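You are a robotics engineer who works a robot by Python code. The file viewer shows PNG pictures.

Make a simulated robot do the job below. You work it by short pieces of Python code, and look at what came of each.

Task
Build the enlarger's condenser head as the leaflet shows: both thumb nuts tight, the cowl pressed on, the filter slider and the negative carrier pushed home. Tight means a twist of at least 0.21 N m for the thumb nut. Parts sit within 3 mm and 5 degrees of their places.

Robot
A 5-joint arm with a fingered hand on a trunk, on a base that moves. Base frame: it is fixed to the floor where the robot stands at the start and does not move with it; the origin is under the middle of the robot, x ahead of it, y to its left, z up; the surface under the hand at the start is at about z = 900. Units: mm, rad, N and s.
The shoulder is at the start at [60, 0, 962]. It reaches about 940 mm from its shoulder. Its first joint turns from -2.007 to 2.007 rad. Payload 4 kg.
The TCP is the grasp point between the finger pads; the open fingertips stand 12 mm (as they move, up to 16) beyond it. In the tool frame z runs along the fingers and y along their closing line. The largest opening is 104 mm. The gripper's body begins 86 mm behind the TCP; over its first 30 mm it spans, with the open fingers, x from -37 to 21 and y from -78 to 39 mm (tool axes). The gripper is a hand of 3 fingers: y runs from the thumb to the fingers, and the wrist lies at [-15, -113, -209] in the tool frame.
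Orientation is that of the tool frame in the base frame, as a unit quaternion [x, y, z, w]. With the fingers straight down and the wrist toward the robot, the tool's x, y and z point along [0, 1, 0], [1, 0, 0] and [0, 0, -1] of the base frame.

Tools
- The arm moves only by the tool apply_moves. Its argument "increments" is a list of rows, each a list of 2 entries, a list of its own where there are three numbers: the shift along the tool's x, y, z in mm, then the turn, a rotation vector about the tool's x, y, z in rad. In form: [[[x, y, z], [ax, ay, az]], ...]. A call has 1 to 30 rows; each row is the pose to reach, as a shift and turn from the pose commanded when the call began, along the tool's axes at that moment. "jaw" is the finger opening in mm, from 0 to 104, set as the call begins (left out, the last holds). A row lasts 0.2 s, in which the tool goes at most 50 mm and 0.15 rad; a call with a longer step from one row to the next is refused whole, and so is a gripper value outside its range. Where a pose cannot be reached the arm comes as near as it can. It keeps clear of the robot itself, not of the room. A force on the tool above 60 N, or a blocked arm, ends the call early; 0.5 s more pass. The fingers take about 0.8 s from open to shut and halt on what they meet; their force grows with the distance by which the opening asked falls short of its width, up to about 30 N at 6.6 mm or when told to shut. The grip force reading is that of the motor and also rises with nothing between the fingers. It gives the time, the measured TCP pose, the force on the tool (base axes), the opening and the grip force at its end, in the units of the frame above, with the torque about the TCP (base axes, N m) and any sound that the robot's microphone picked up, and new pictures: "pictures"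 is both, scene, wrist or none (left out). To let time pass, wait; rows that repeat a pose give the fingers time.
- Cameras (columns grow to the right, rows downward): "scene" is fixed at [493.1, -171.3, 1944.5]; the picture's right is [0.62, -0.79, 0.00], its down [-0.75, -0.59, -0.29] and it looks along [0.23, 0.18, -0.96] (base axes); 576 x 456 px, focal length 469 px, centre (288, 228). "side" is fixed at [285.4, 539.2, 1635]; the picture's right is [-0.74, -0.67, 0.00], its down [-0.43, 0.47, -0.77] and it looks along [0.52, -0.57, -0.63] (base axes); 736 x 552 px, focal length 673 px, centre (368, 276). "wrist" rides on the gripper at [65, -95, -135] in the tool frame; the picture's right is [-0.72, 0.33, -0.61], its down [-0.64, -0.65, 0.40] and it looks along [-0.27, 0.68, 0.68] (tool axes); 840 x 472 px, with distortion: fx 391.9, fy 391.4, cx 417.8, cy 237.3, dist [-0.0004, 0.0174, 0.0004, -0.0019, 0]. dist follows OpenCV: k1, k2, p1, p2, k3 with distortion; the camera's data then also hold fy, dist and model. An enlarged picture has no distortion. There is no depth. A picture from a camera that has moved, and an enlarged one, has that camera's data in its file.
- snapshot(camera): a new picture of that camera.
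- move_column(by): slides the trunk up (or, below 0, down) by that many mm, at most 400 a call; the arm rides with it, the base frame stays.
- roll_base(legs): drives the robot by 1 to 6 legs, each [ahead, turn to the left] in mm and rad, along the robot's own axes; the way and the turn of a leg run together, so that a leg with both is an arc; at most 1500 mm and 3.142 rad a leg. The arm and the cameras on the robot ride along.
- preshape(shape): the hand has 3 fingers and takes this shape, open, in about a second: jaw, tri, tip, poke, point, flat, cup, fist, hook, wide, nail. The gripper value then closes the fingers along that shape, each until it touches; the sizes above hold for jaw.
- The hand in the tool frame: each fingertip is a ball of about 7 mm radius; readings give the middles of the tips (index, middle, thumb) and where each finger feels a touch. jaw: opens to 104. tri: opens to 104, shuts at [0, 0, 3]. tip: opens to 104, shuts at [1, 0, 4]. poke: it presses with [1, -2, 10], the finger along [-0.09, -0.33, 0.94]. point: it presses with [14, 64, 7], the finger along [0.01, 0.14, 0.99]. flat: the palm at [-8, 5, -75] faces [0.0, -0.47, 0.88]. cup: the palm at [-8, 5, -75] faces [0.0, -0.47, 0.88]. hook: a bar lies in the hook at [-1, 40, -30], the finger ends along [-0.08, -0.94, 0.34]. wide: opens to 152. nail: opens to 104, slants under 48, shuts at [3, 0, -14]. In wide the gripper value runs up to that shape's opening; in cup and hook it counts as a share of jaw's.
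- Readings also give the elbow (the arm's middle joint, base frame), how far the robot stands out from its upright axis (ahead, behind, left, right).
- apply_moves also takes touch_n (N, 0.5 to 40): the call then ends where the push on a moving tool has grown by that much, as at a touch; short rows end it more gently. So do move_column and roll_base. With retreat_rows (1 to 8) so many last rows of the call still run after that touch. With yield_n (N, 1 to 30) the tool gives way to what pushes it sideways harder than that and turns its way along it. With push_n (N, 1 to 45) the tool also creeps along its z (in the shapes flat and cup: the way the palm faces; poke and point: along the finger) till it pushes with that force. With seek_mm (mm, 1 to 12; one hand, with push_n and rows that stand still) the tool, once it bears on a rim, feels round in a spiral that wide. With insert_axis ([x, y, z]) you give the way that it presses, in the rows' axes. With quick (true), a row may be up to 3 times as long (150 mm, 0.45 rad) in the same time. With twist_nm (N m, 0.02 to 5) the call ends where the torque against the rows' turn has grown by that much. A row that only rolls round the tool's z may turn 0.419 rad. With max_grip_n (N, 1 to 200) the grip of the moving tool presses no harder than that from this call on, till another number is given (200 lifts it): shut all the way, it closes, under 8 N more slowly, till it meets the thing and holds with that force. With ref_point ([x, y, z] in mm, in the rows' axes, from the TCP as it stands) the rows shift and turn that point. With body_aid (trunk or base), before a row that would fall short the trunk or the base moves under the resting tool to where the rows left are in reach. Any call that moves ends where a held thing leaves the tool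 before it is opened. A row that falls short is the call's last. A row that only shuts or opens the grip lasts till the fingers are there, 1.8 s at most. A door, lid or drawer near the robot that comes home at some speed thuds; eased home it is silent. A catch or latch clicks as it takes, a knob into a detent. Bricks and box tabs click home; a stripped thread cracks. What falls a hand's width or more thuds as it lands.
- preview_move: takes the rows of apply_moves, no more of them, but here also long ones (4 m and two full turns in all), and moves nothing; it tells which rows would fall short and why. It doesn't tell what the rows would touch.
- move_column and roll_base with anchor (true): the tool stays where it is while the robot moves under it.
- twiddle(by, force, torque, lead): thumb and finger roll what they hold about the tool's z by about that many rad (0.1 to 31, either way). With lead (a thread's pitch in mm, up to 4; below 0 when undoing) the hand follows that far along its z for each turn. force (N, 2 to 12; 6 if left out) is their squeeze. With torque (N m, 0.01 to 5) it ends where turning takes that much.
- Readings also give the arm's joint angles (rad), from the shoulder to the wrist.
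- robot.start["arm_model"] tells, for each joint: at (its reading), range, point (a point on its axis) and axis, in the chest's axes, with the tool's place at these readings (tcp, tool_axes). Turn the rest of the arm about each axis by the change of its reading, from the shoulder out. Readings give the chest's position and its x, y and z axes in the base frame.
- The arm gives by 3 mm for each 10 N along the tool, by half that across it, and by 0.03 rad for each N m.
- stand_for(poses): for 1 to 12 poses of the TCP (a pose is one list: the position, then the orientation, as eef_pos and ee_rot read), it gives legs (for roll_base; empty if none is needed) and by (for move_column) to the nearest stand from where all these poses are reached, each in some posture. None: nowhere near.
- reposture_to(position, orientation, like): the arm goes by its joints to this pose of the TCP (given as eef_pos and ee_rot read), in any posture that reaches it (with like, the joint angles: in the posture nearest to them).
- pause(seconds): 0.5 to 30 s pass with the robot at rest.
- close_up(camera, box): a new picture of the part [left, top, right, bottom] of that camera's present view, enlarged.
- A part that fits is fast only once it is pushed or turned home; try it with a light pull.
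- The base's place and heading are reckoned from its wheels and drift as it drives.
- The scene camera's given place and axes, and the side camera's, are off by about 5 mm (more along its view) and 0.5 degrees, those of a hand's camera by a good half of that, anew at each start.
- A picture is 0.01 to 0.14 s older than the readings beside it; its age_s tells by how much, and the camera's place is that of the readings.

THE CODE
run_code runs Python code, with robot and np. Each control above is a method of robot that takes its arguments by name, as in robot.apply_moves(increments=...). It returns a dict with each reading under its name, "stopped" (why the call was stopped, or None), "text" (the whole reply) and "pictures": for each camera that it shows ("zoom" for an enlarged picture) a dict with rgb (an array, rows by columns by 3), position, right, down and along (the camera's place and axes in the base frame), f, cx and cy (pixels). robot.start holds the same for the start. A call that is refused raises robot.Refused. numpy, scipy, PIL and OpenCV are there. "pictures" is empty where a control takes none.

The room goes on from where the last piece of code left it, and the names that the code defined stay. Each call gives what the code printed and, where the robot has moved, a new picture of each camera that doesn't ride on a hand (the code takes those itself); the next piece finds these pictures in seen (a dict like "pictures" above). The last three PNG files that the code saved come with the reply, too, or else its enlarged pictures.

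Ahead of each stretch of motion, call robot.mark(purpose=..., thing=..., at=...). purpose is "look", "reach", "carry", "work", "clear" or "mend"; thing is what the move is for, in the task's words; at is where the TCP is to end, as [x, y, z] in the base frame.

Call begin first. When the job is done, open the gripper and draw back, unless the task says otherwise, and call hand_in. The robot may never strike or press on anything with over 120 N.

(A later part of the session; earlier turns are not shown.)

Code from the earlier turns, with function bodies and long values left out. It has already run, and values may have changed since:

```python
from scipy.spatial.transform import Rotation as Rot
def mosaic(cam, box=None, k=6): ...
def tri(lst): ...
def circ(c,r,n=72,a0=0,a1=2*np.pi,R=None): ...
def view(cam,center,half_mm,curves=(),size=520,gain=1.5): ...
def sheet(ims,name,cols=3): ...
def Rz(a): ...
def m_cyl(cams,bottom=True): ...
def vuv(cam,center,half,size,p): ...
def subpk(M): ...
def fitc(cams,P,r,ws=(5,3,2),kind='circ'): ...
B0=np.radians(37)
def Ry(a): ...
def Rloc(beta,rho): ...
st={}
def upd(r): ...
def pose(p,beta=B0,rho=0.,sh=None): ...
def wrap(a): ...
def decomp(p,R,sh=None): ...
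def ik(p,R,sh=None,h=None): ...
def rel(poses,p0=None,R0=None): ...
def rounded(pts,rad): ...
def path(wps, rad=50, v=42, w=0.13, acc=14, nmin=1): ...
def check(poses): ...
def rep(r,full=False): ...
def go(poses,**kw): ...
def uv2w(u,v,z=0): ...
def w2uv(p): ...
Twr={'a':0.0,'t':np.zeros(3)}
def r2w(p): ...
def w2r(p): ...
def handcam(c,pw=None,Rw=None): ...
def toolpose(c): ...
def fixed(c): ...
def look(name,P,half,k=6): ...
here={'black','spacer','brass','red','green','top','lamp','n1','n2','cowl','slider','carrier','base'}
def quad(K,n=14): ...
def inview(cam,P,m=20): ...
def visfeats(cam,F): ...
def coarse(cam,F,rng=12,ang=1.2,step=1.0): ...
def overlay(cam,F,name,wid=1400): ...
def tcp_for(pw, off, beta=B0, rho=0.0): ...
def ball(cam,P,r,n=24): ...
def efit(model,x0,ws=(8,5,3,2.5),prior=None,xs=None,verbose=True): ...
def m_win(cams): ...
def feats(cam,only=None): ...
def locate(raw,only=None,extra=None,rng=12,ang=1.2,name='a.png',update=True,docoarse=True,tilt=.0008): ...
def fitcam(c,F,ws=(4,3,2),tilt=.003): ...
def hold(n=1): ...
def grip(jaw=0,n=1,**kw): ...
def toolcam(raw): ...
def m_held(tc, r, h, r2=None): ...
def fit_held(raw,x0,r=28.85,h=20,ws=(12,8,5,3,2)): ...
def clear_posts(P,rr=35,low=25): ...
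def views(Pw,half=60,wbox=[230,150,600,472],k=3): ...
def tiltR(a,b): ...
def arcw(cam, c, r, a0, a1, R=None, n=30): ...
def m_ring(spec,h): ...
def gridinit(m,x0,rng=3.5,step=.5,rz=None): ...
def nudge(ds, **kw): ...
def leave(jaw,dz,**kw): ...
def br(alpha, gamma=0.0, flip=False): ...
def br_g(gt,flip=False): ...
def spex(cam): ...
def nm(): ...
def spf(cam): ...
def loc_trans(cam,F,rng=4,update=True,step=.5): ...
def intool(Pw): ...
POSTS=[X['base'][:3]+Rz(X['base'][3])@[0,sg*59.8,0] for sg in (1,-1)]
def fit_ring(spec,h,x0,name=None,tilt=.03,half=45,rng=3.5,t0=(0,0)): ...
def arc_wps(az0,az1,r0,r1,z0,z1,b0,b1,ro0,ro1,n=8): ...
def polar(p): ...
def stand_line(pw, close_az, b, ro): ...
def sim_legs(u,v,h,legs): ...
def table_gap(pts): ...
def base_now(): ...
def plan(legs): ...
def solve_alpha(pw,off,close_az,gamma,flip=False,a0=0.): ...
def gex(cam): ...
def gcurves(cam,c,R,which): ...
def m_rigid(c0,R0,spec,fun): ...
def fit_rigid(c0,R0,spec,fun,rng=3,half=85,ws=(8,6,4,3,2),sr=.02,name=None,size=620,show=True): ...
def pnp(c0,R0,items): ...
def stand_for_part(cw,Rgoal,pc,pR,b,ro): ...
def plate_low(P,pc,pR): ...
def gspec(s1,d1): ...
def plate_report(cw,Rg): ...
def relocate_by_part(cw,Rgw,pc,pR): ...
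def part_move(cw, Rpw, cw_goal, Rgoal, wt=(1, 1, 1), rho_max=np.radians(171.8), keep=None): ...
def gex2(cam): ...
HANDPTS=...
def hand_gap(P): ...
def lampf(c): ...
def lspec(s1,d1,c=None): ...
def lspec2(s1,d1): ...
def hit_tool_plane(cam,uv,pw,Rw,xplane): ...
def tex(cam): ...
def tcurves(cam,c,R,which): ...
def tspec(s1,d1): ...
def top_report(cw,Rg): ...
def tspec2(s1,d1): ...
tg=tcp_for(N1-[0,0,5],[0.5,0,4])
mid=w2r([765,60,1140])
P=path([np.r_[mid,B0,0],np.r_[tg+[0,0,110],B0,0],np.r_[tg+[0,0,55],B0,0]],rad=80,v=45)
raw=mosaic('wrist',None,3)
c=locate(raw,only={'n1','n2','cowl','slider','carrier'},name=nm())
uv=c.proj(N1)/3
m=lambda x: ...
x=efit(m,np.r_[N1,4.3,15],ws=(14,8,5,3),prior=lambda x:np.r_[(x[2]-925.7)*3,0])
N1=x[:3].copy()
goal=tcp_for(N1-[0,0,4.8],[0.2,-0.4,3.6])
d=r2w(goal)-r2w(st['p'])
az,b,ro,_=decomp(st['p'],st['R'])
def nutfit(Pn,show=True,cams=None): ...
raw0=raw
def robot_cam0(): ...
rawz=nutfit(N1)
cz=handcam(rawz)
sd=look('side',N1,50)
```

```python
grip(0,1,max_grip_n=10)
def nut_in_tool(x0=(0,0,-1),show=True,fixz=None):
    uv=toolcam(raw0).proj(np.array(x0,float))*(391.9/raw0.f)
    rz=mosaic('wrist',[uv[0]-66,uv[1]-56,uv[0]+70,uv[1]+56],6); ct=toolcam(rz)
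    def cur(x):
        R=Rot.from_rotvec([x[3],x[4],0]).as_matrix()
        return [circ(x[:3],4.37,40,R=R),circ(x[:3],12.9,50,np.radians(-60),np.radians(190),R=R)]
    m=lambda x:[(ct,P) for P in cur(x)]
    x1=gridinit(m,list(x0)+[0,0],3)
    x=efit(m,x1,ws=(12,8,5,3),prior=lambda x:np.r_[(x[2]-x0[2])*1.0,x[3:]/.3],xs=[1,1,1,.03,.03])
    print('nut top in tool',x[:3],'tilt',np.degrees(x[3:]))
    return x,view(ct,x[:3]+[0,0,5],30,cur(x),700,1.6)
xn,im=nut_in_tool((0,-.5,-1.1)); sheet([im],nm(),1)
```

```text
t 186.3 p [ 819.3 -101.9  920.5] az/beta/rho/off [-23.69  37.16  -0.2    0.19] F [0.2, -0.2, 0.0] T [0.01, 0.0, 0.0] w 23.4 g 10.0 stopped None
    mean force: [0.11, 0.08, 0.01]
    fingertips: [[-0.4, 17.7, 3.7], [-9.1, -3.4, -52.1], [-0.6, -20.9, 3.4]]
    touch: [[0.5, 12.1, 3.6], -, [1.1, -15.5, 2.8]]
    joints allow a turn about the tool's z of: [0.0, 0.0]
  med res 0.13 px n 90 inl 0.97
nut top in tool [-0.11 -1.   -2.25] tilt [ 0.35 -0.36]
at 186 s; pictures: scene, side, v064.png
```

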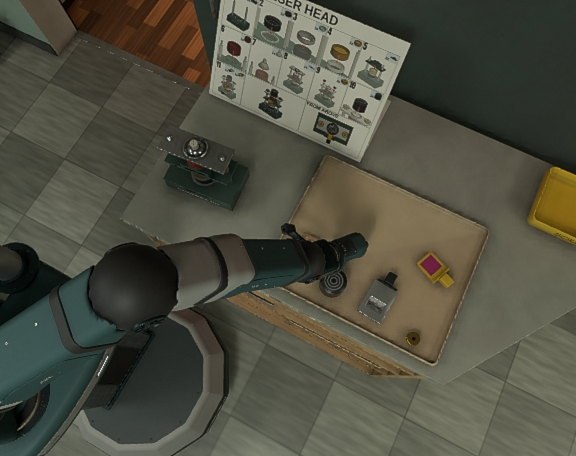

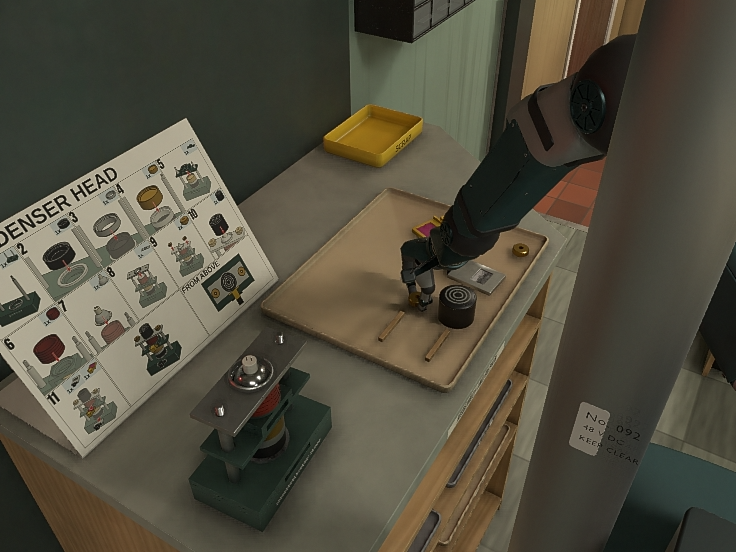

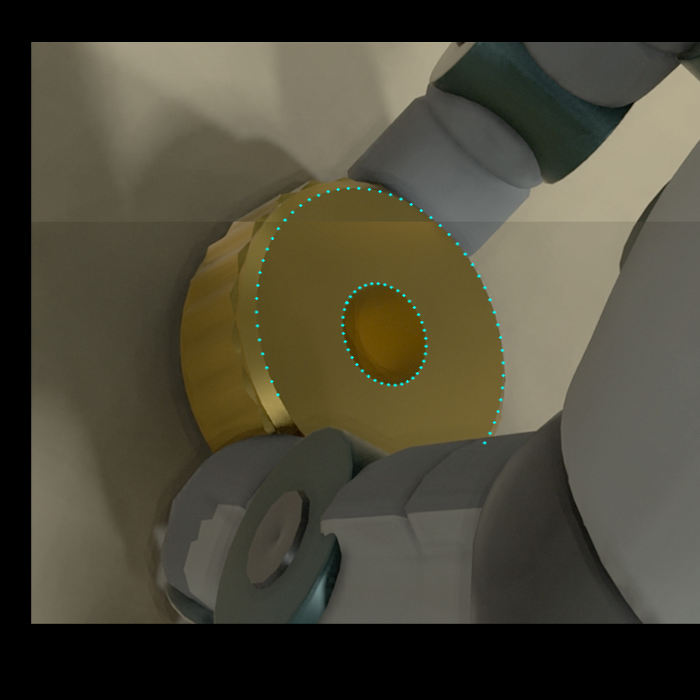

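```python
here.discard('n1'); print(POSTS)
SL=np.r_[POSTS[0][:2],1083.3]; SR=np.r_[POSTS[1][:2],1083.3]
offn=xn[:3]+[0,0,15]
tg=tcp_for(SL+[0,0,-6],offn)
robot.mark(purpose='carry',thing='thumb nut',at=tg.round(1).tolist())
hv=tg+[0,0,28]
P=path([np.r_[st['p']+[0,0,130],B0,0],np.r_[w2r([760,90,1145]),B0,0],np.r_[hv+[0,0,26],B0,0],np.r_[hv,B0,0]],rad=70,v=42,acc=12)
assert check(P); clear_posts(P,15,13); print(np.array([r2w(p) for p,_ in P]).round(0))
go(P)
xn,im=nut_in_tool(xn[:3])
raw=mosaic('wrist',None,3); c=handcam(raw)
overlay(c,[circ(SL,4,20),circ(SR,4,20),circ(np.r_[SL[:2],1069.8],4.5,20)],nm())
sd=look('side',SL,60); sheet([im,view(sd,SL+[0,0,10],45,[circ(SL,4,20)],700,1.8)],nm(),2)
```

```text
[array([712.45, 302.45, 949.36]), array([744.65, 187.27, 949.36])]
rows 17 ok jmin [-1.64  0.32  1.59 -0.06 -0.  ] jmax [-0.93  0.96  2.01  0.21  0.  ] dmax 539
post clearance 22
[[ 771. -119.  936.]
 [ 771. -119.  958.]
 [ 771. -119.  992.]
 [ 770. -110. 1031.]
 [ 769.  -87. 1062.]
 [ 768.  -54. 1083.]
 [ 766.  -17. 1099.]
 [ 764.   19. 1114.]
 [ 761.   55. 1128.]
 [ 757.   93. 1138.]
 [ 750.  132. 1144.]
 [ 742.  171. 1145.]
 [ 734.  209. 1144.]
 [ 725.  248. 1144.]
 [ 718.  280. 1139.]
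 [ 714.  299. 1128.]
 [ 713.  303. 1118.]]
t 190.2 p [ 738.6  317.7 1112.9] az/beta/rho/off [17.34 36.91 -0.17  0.04] F [0.3, -0.6, -0.7] T [0.0, -0.06, -0.02] w 21.5 g 9.9 stopped None
    fingertips: [[-0.4, 17.7, 3.7], [-8.5, -1.2, -59.3], [-0.6, -20.9, 3.4]]
    touch: [[-0.2, 12.5, 4.4], -, [0.1, -14.9, 2.7]]
    joints allow a turn about the tool's z of: [0.0, 0.0]
  med res 0.11 px n 84 inl 0.96
nut top in tool [-0.31 -1.24 -1.98] tilt [-0.92 -1.2 ]
at 190 s; pictures: scene, side, v065.png, v066.png
```

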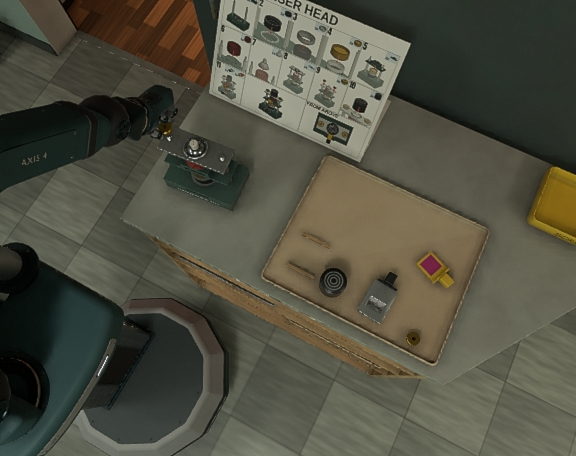

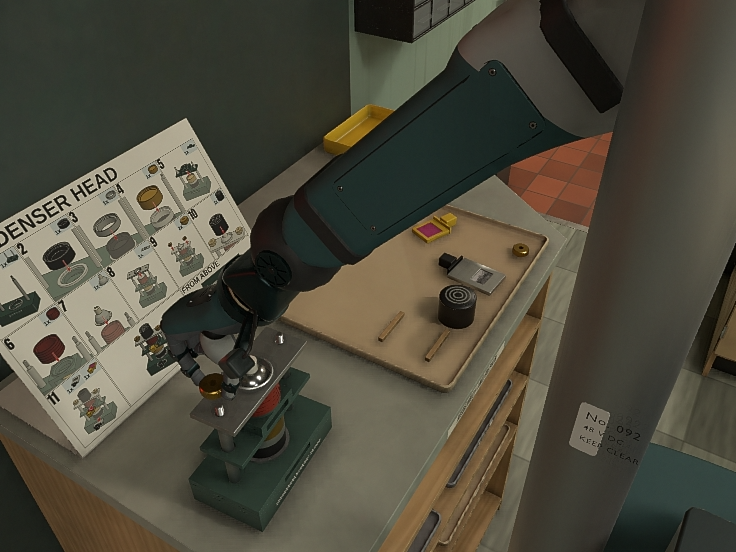

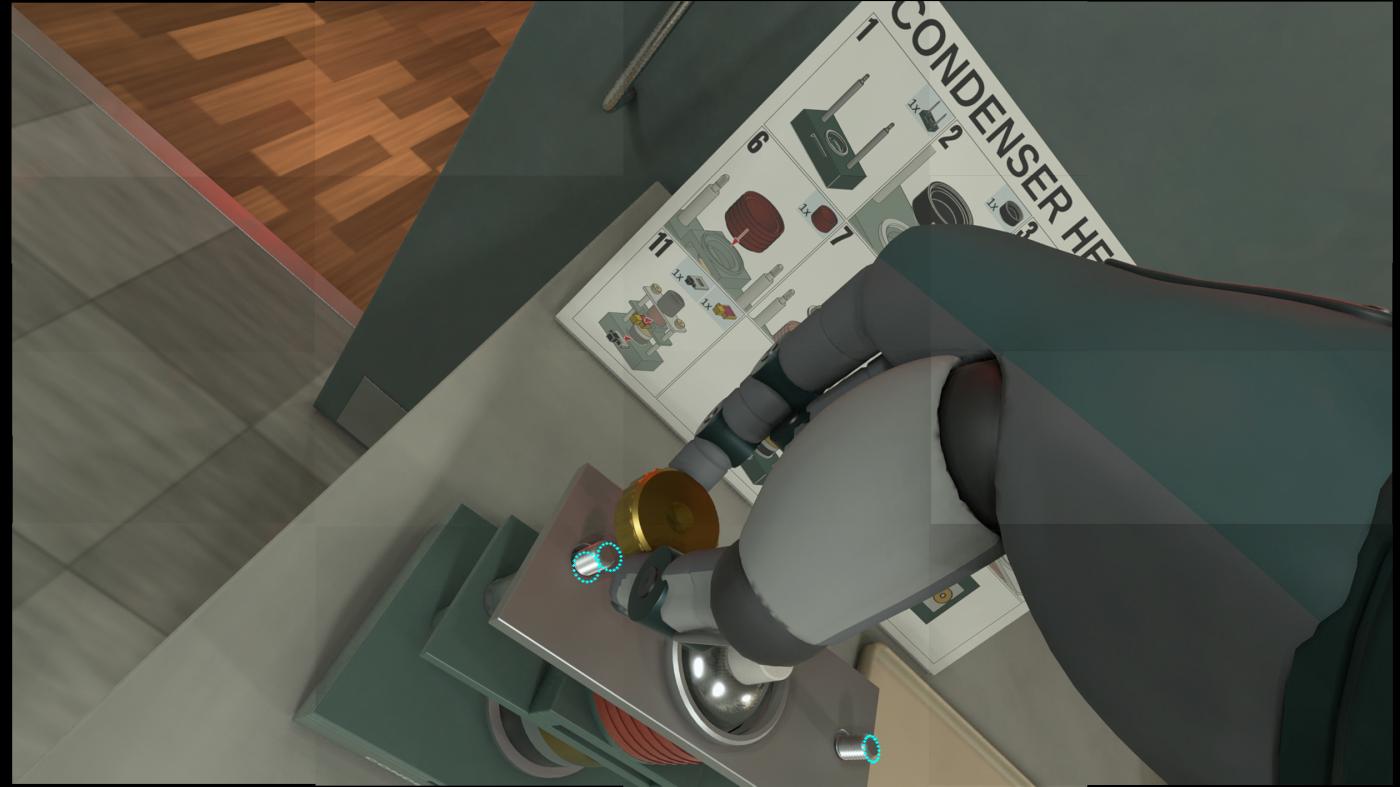

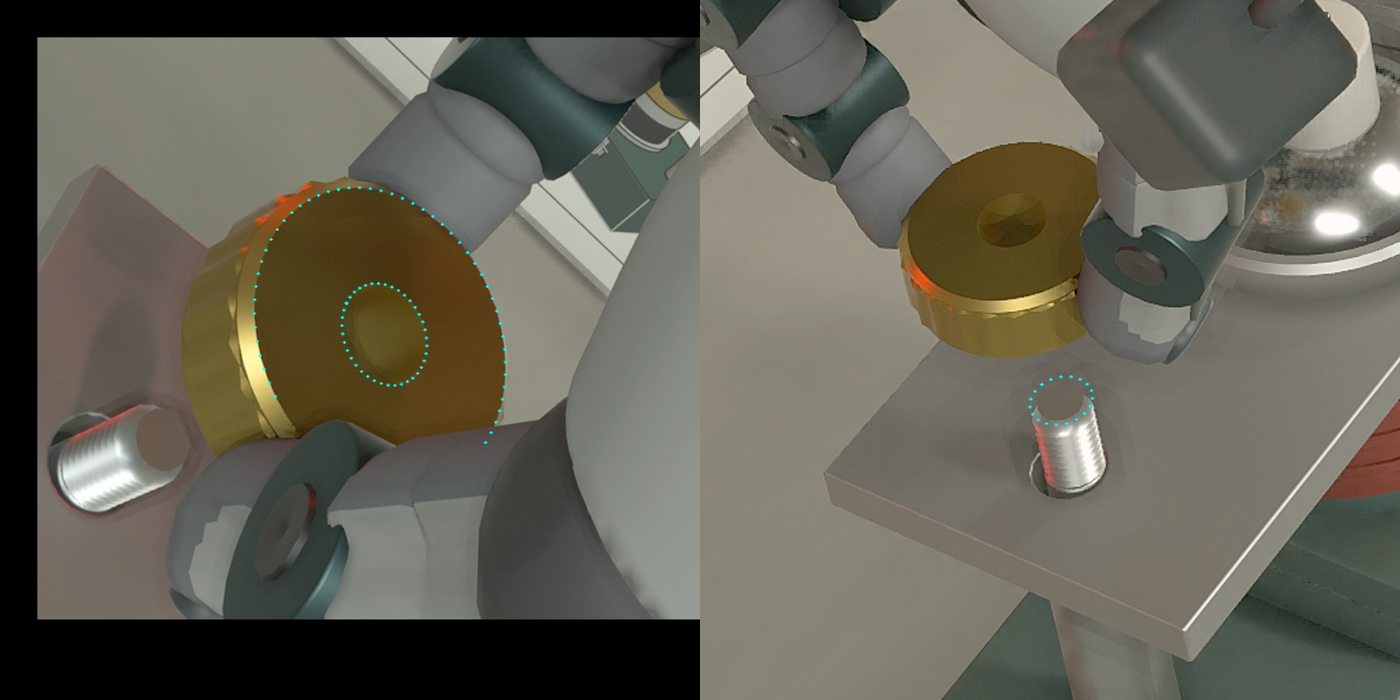

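```python
sc=look('scene',SL+[0,0,15],50)
Nw=r2w(st['p']+st['R']@xn[:3]); print('by readings',Nw)
sheet([view(sc,SL+[0,0,15],40,[circ(SL,3,14),circ(Nw,12.9,30)],700,1.8),view(sd,SL+[0,0,15],30,[circ(SL,3,14),circ(Nw,12.9,30)],700,1.8)],nm(),2)
```

```text
by readings [ 713.34  304.04 1118.98]
at 190 s; pictures: v067.png
```

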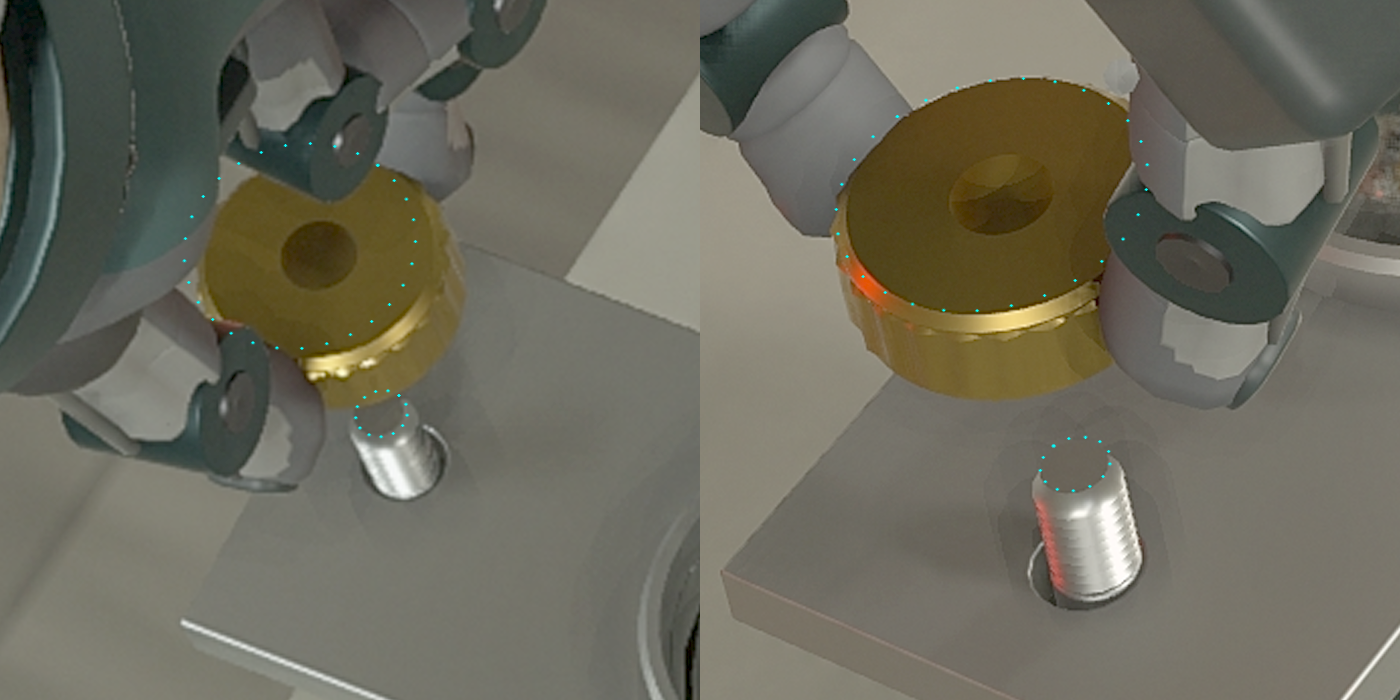

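```python
def nutworld(cams,x0,rng=3):
    def cur(x):
        R=Rot.from_rotvec([x[3],x[4],0]).as_matrix(); return [circ(x[:3],4.37,40,R=R),circ(x[:3],12.9,70,R=R)]
    m=lambda x:[(cc,P) for cc in cams for P in cur(x)]
    x=gridinit(m,list(x0)+[0,0],rng); x=efit(m,x,ws=(6,4,3,2),prior=lambda x:x[3:]/.3,xs=[1,1,1,.03,.03])
    print('nut top world',x[:3],'tilt',np.degrees(x[3:])); return x,cur(x)
xw,cv_=nutworld([sc,sd],Nw)
Ctr=SL+[0,0,15]
tipL=tri([(sc,vuv(sc,Ctr,40,700,(380,413))),(sd,vuv(sd,Ctr,30,700,(375,463)))]); print('tip',tipL,SL)
# wrist: ray to tip in tool frame
ct=toolcam(raw); uvt=vuv(ct,xn[:3]+[0,0,5],30,700,(161,439))
c6=toolcam(mosaic('wrist',[330,300,400,360],6)); uvt=vuv(c6,xn[:3]+[0,0,5],30,700,(161,439)); dr=c6.ray(uvt)
zt=xn[2]+(xw[2]-tipL[2]); pt=c6.pos+dr*(zt-c6.pos[2])/dr[2]; print('tip in tool',pt,'minus nut',pt-xn[:3],'-> world',Rz(Twr['a'])@st['R']@(pt-xn[:3]),' fixed cams',tipL-xw[:3])
sheet([view(sc,Ctr,40,cv_,700,1.8),view(sd,Ctr,30,cv_,700,1.8)],nm(),2)
```

```text
med res 0.15 px n 203 inl 0.95
nut top world [ 714.29  302.7  1116.95] tilt [-1.   -1.12]
tip [ 712.36  302.48 1083.44] [ 712.45  302.45 1083.3 ]
tip in tool [ 0.44 -2.79 31.53] minus nut [ 0.75 -1.54 33.51] -> world [ -1.72   0.3  -33.51]  fixed cams [ -1.93  -0.23 -33.51]
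at 190 s; pictures: v068.png
```

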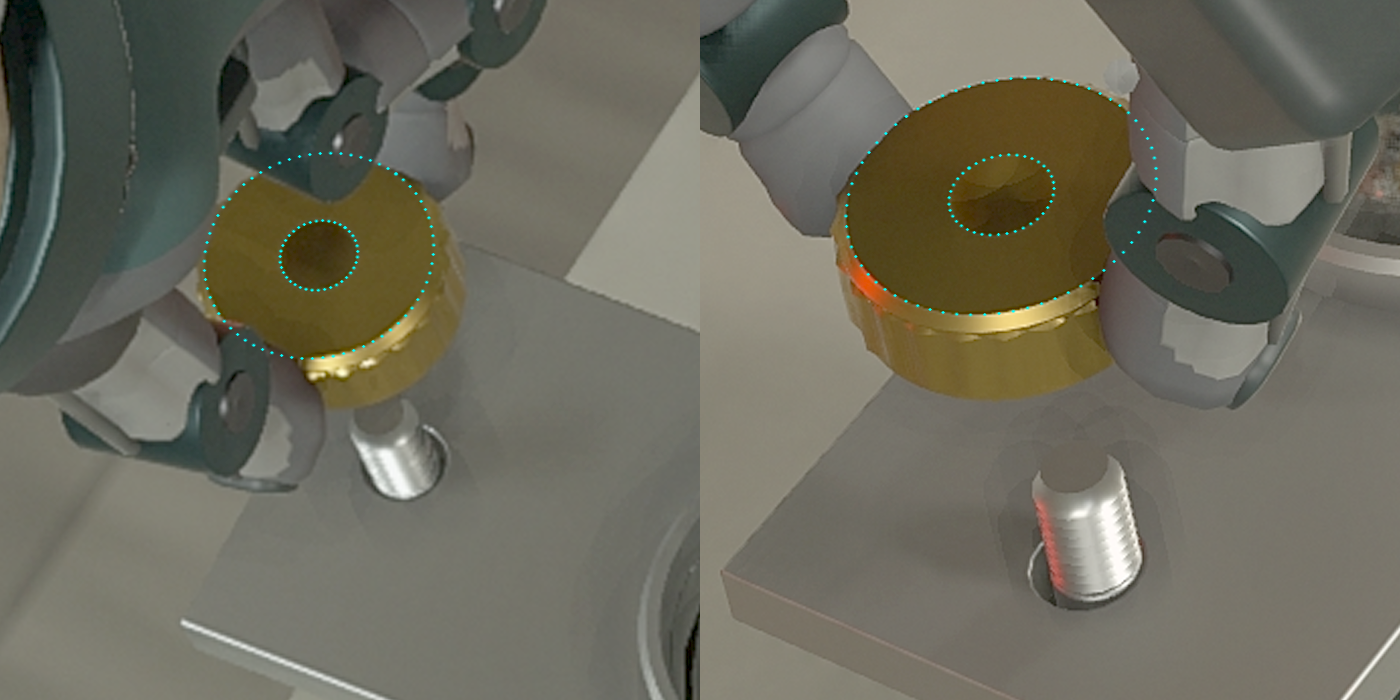

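```python
Rn=Rot.from_rotvec([xw[3],xw[4],0]).as_matrix(); bot=xw[:3]-15*Rn[:,2]
d=part_move(bot,Rn,np.r_[tipL[:2],1083.4],np.eye(3),wt=(1,1,1e-3))
Twr['t']=Twr['t']+xw[:3]-Nw
rows=[np.r_[d[:2],d[2]+z,d[3:]] for z in (12,7,3,0,-2,-4,-6,-8,-10,-12)]
nudge(rows,touch_n=2.5)
Nw=r2w(st['p']+st['R']@xn[:3]); print('by readings',Nw)
sc=look('scene',Ctr,50); sd=look('side',Ctr,50); xw,cv_=nutworld([sc,sd],Nw)
print('bottom above plate',xw[2]-15-1069.8)
sheet([view(sc,SL,35,cv_,700,1.8),view(sd,SL,30,cv_,700,1.8)],nm(),2)
```

```text
move [ -1.87  -0.23 -18.52] [-0.82  2.11] left (part axes, deg) [-0.   -0.   -1.81]
t 192.9 p [ 736.8  318.9 1086. ] az/beta/rho/off [17.49 36.43  2.26 -0.25] F [-1.0, -0.1, 1.9] T [0.0, -0.02, 0.01] w 21.2 g 9.8 stopped stopped in row 10: the force on the tool changed by as much as was asked; the commanded pose now lies on the row's line, as far along as the tool got
    fingertips: [[-0.4, 17.7, 3.7], [-8.5, -1.2, -59.3], [-1.4, -19.8, 3.5]]
    touch: [[-0.4, 13.1, 4.2], -, [-0.2, -14.9, 2.7]]
    joints allow a turn about the tool's z of: [0.0, 0.0]
    stopped in row 10: the force on the tool changed by as much as was asked; the commanded pose now lies on the row's line, as far along as the tool got
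by readings [ 712.57  304.01 1090.05]
  med res 0.20 px n 201 inl 0.89
nut top world [ 712.28  302.8  1089.98] tilt [ 0.01 -0.12]
bottom above plate 5.182533731950798
at 193 s; pictures: scene, side, v069.png
```

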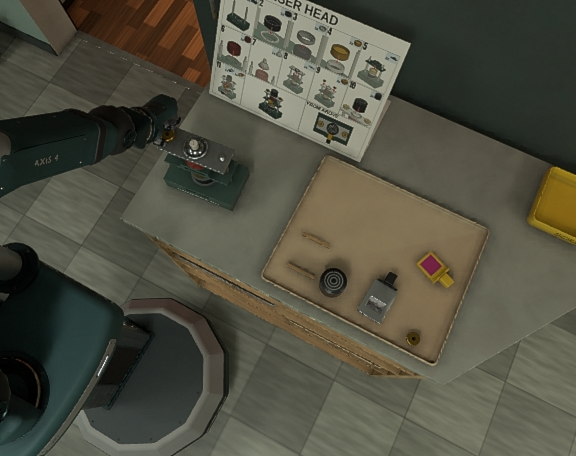

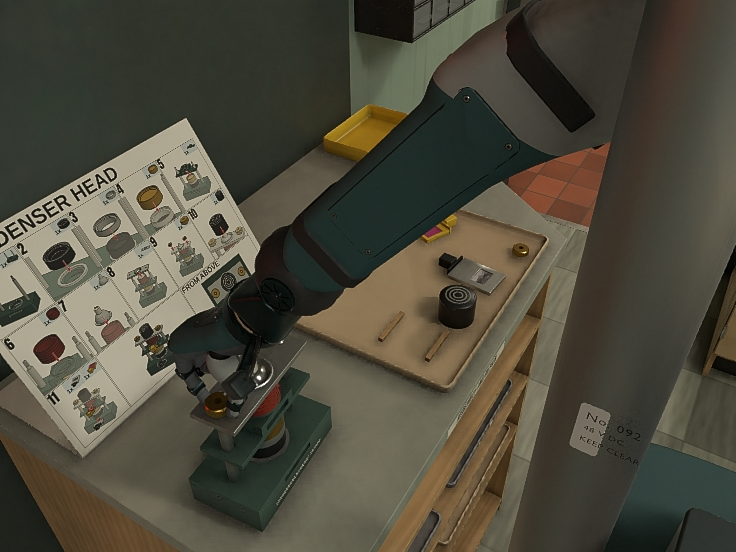

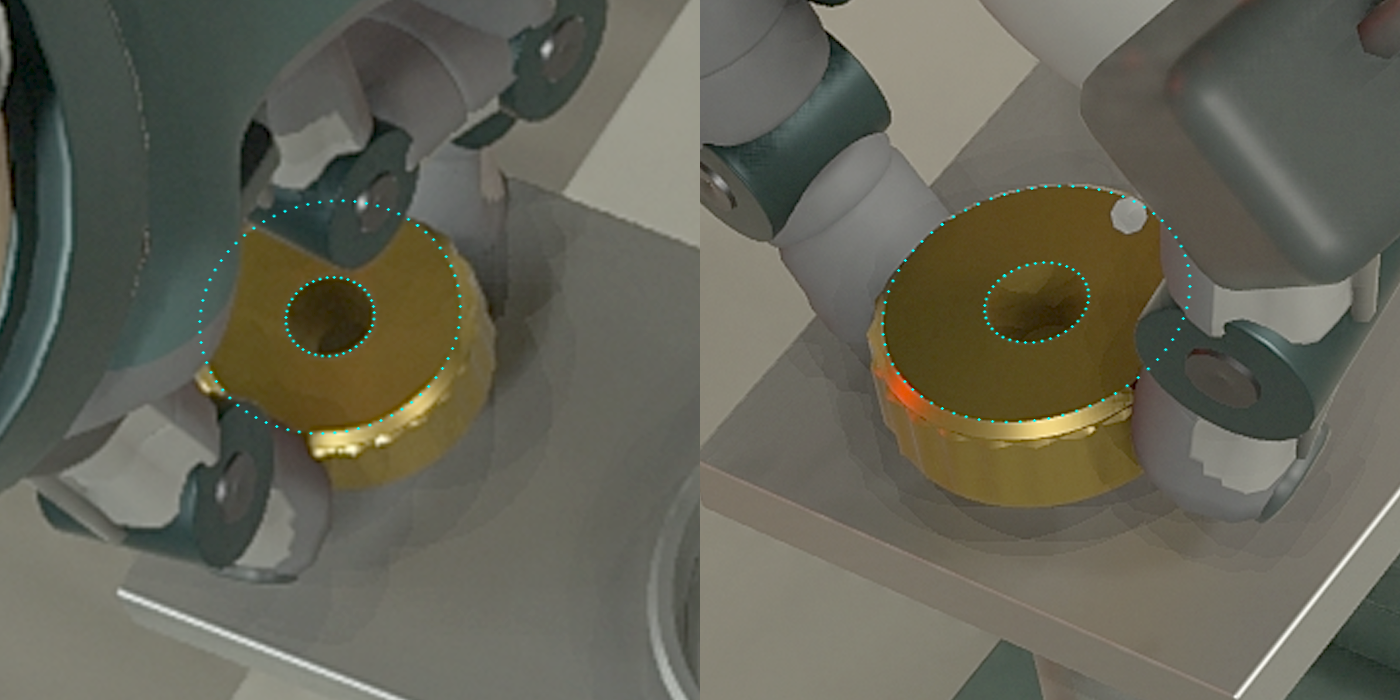

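```python
robot.mark(purpose='work',thing='thumb nut',at=(st['p']-[0,0,5]).round(1).tolist())
r=upd(robot.twiddle(by=9.0,lead=1.25,torque=0.27,force=6)); rep(r,True)
Nw=xw[:3]-[0,0,1.5]
sc=look('scene',Ctr,50); sd=look('side',Ctr,50); xw,cv_=nutworld([sc,sd],Nw,2)
print('bottom above plate',xw[2]-15-1069.8)
xn,im=nut_in_tool(xn[:3])
sheet([im,view(sd,SL,30,cv_,700,1.8)],nm(),2)
```

```text
time_s: 219.2
eef_pos: [735.9, 318.2, 1083.5]
ee_rot: [0.604, 0.797, 0.002, -0.011]
ft_force: [0.0, -0.7, 0.8]
torque: [-0.01, -0.02, 0.02]
gripper_width: 26.4
grip_force: 0.1
shape: tip
fingertips: [[6.9, 19.9, 4.2], [-8.5, -2.3, -52.3], [-7.5, -22.1, 3.6]]
joint angles: [-1.641, 0.424, 0.0, 2.026, 0.0, 0.054, 0.035]
elbow: [387.8, 192.8, 1543.6]
trunk travel left (down, up): [-763.0, 227.0]
robot x, y, heading: [208.7, 201.8, -1.339]
stands out: [286.0, 286.0, 585.0, 326.0]
chest position: [211.6, 200.0, 1249.8]
chest axes: [[0.2296, -0.9733, 0.0], [0.9733, 0.2296, -0.0002], [0.0002, 0.0001, 1.0]]
fingers rolled: 8.988
strokes: 13
  med res 0.20 px n 209 inl 0.92
nut top world [ 712.24  302.78 1087.53] tilt [-0.06  0.05]
bottom above plate 2.7320684165269995
  med res 0.09 px n 90 inl 0.99
nut top in tool [-0.43 -0.97 -1.66] tilt [-0.58 -1.27]
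at 219 s; pictures: scene, side, v070.png
```

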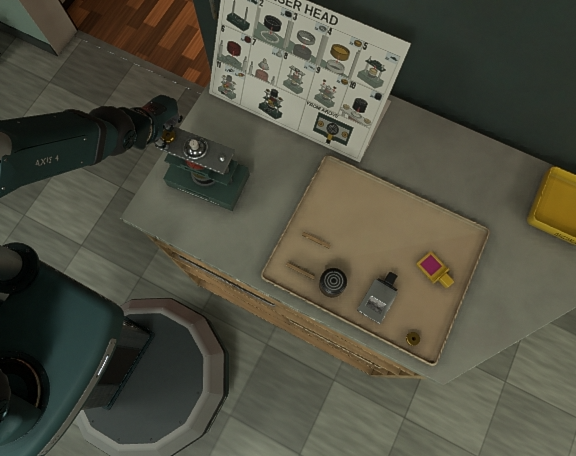

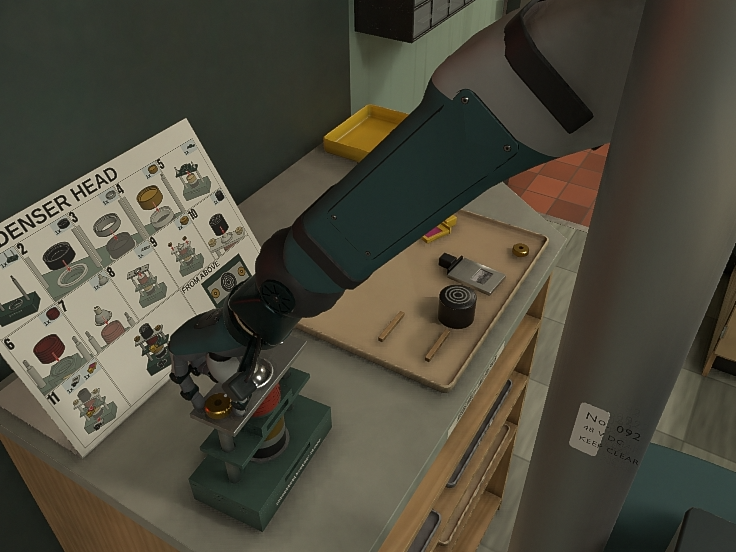

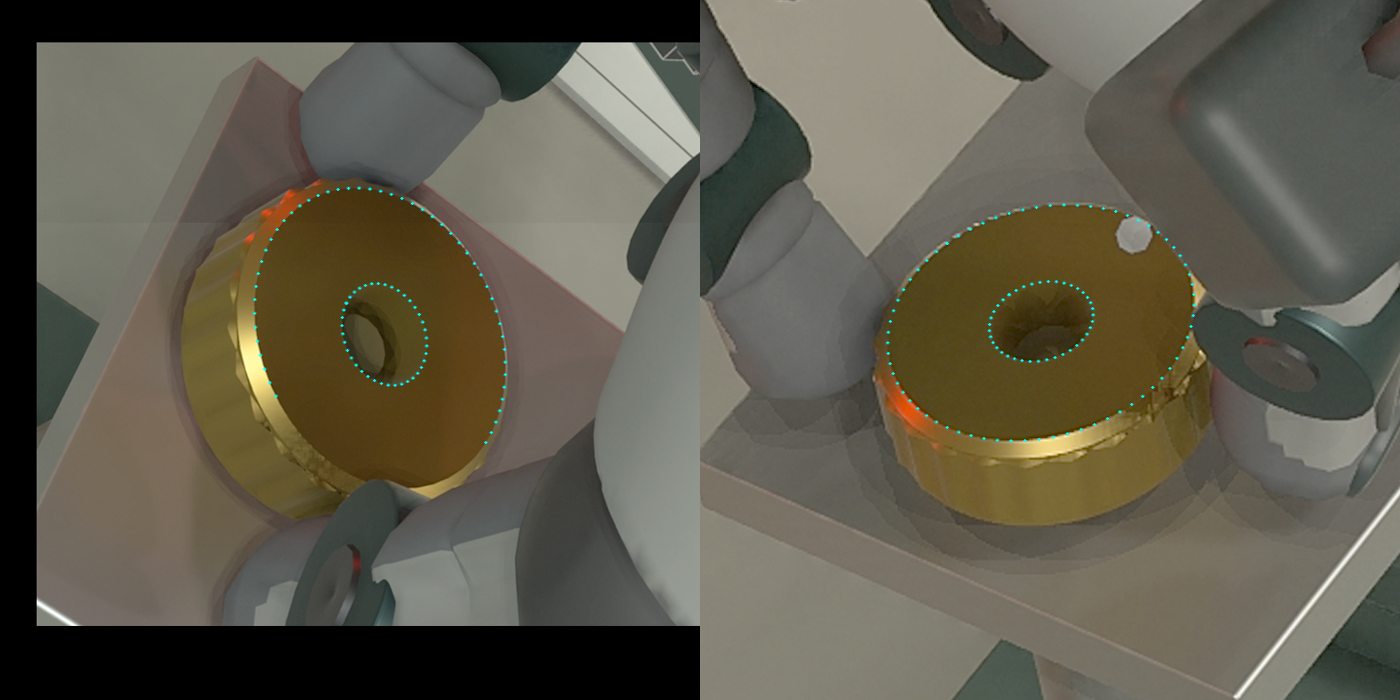

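```python
r=upd(robot.twiddle(by=18.0,lead=1.25,torque=0.27,force=6)); rep(r,True)
Nw=xw[:3]-[0,0,2]
sc=look('scene',Ctr,50); sd=look('side',Ctr,50); xw,cv_=nutworld([sc,sd],Nw,2)
print('bottom above plate',xw[2]-15-1069.8)
xn,im=nut_in_tool(xn[:3])
sheet([im,view(sd,SL,30,cv_,700,1.8)],nm(),2)
```

```text
time_s: 257.1
eef_pos: [736.9, 316.5, 1079.4]
ee_rot: [0.604, 0.797, 0.002, -0.011]
ft_force: [0.8, -1.3, 3.6]
mean force: [0.25, -0.48, 3.84]
torque: [-0.01, -0.04, 0.02]
gripper_width: 24.9
grip_force: 9.1
shape: tip
fingertips: [[-0.5, 18.3, 4.0], [-8.4, -2.2, -58.2], [-1.0, -20.2, 2.7]]
touch: [[0.1, 14.6, 5.9], -, [0.0, -15.0, 4.3]]
joint angles: [-1.641, 0.435, 0.0, 2.03, 0.0, 0.038, 0.035]
elbow: [393.5, 193.9, 1541.3]
trunk travel left (down, up): [-763.0, 227.0]
robot x, y, heading: [208.7, 201.8, -1.339]
stands out: [286.0, 286.0, 582.0, 326.0]
chest position: [211.4, 199.7, 1249.8]
chest axes: [[0.2295, -0.9733, -0.0002], [0.9733, 0.2295, 0.0], [0.0, -0.0002, 1.0]]
fingers rolled: 10.681
strokes: 15
stopped: the wrist has no room to roll
  med res 0.21 px n 194 inl 0.87
nut top world [ 712.29  302.78 1084.92] tilt [-0.21 -0.04]
bottom above plate 0.11730992815341779
  med res 0.11 px n 90 inl 0.98
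nut top in tool [-0.56 -0.89 -3.67] tilt [-0.63 -1.33]
at 257 s; pictures: scene, side, v071.png
```

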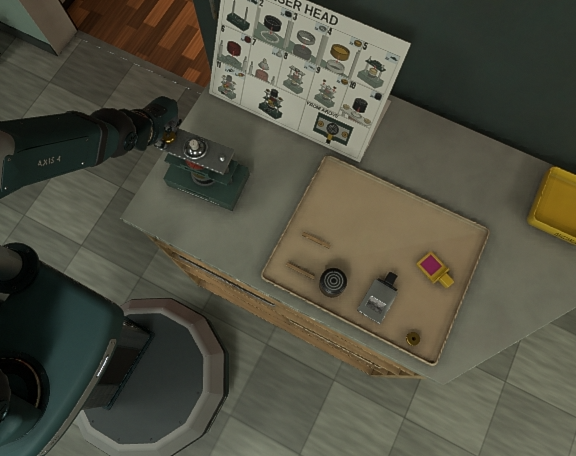

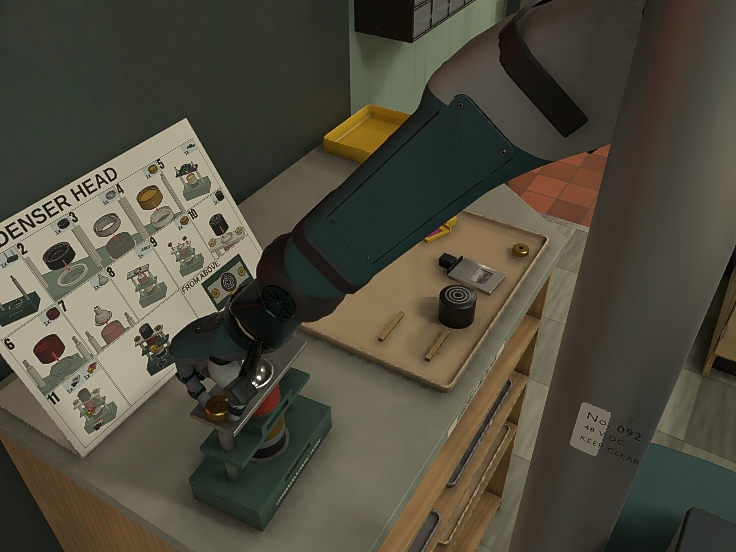

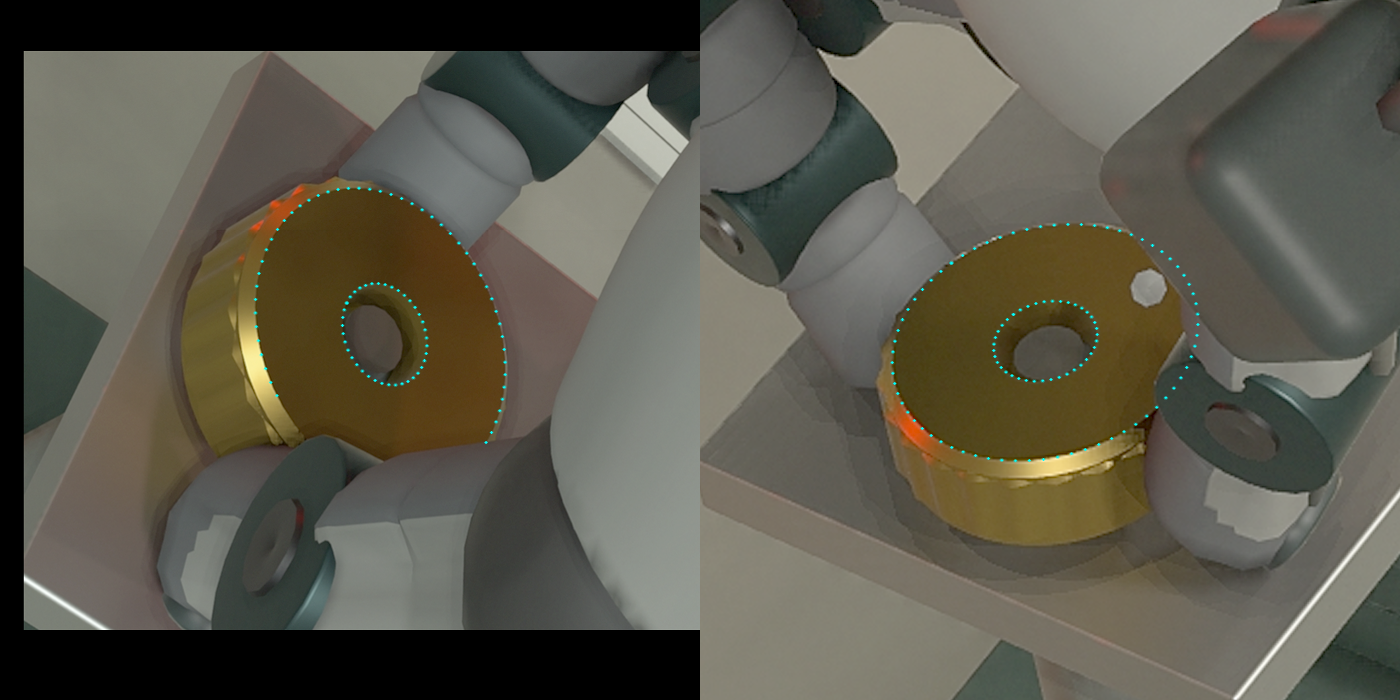

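```python
OFFP=np.array([-0.5,-1.0,3.4])
def swing_rows(alphas,shift=(0,0,0),fr=None):
    az,b,ro,_=decomp(st['p'],st['R']); R0=pose(st['p'],b,ro); pc=r2w(st['p']+R0@OFFP); rows=[]; P=[]
    fr=np.ones(len(alphas)) if fr is None else fr
    for a,f in zip(alphas,fr):
        b1,r1=br(a,0); p=tcp_for(pc+f*np.array(shift),OFFP,b1,r1); R=pose(p,b1,r1); P.append((p,R))
        rows.append([(R0.T@(p-st['p'])).round(3).tolist(),Rot.from_matrix(R0.T@R).as_rotvec().round(5).tolist()])
    return rows,P
def lean_now():
    g=st['R'].T@[0,0,-1.]; return np.degrees([-np.arcsin(g[0]),-np.arcsin(g[1])]),np.degrees(np.arctan2(st['R'][1,1],st['R'][0,1])+Twr['a'])
print(lean_now())
Twr['t']=Twr['t']+xw[:3]-r2w(st['p']+st['R']@xn[:3])
rows,P=swing_rows([0,0,-2,-6,-10.5,-15,-18.5,-20],shift=(0,0,2.0),fr=[0,.5,1,1,1,1,1,1]); check(P); print(hand_gap(P))
print([np.round(np.degrees(np.arctan2(R[1,1],R[0,1])+Twr['a']),1) for p,R in P])
print(robot.preview_move(increments=rows)['text'])
```

```text
(array([ 1.14, -0.58]), np.float64(12.404759139745941))
rows 8 ok jmin [-1.68  0.42  2.03 -0.08 -0.54] jmax [-1.64  0.43  2.08  0.04 -0.  ] dmax 430
[ 40.99 100.12 219.49 159.26]
[np.float64(14.0), np.float64(14.0), np.float64(16.9), np.float64(22.7), np.float64(28.9), np.float64(34.8), np.float64(39.0), np.float64(40.8)]
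every row is in reach
fingertips at the last pose, as now bent (base frame): [[748.0, 331.0, 1077.0], [724.0, 326.0, 1138.0], [721.0, 304.0, 1079.0]]
at 257 s; pictures: scene, side
```

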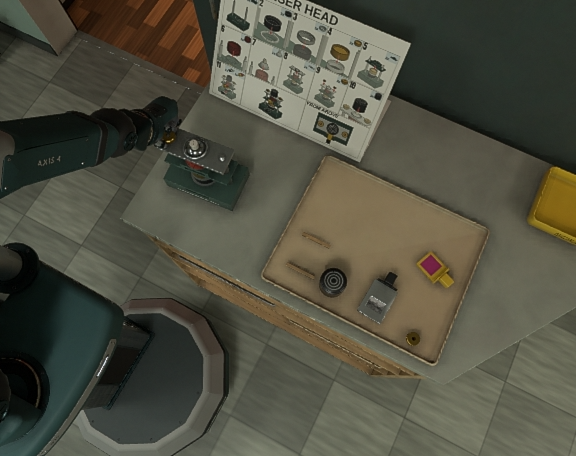

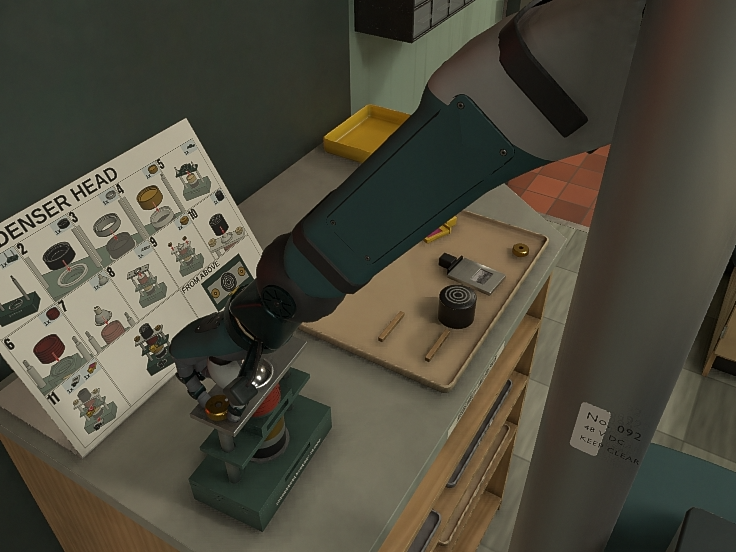

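```python
rows[0]=[[0,0,0],[0,0,0]]
r=upd(robot.apply_moves(increments=rows,jaw=38)); rep(r); print(lean_now())
def nut_tilted(Pn,size=700):
    # nut on its screw (level in the world): fit its place in the tool frame
    Rt=(Rz(Twr['a'])@st['R']).T; x0=intool(Pn)
    uv=toolcam(raw0).proj(x0)*(391.9/raw0.f)
    ct=toolcam(mosaic('wrist',[uv[0]-66,uv[1]-56,uv[0]+70,uv[1]+56],6))
    cur=lambda x:[circ(x[:3],4.37,40,R=Rt),circ(x[:3],12.9,60,R=Rt)]
    m=lambda x:[(ct,P) for P in cur(x)]
    x=gridinit(m,list(x0),3); x=efit(m,x,ws=(10,7,5,3),prior=lambda x:(x-x0)*.3)
    mid=x+Rt@[0,0,-5.]; print('knurl centre in tool',mid,' world shift to centre the pinch',Rt.T@(mid-OFFP))
    return x,Rt.T@(mid-OFFP),view(ct,mid,30,cur(x),size,1.6)
NL=xw[:3].copy()
x_,sh_,im=nut_tilted(NL); sd=look('side',Ctr,50); sc=look('scene',Ctr,50)
sheet([im,view(sd,SL,40,[],700,1.8)],nm(),2)
```

```text
t 259.6 p [ 734.5  320.4 1080.3] az/beta/rho/off [ 19.96  41.46 -30.64  -0.16] F [-0.1, 0.4, 0.3] T [0.02, 0.0, 0.02] w 39.4 g 0.0 stopped None
    fingertips: [[-0.7, 26.4, 4.4], [-8.9, -3.9, -48.1], [0.3, -27.6, 2.3]]
    joints allow a turn about the tool's z of: [0.0, 0.0]
(array([-19.83,   0.18]), np.float64(40.59064222970537))
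  med res 0.30 px n 100 inl 0.96
knurl centre in tool [-0.22 -1.56  2.79]  world shift to centre the pinch [-0.73 -0.01  0.48]
at 260 s; pictures: scene, side, v072.png
```

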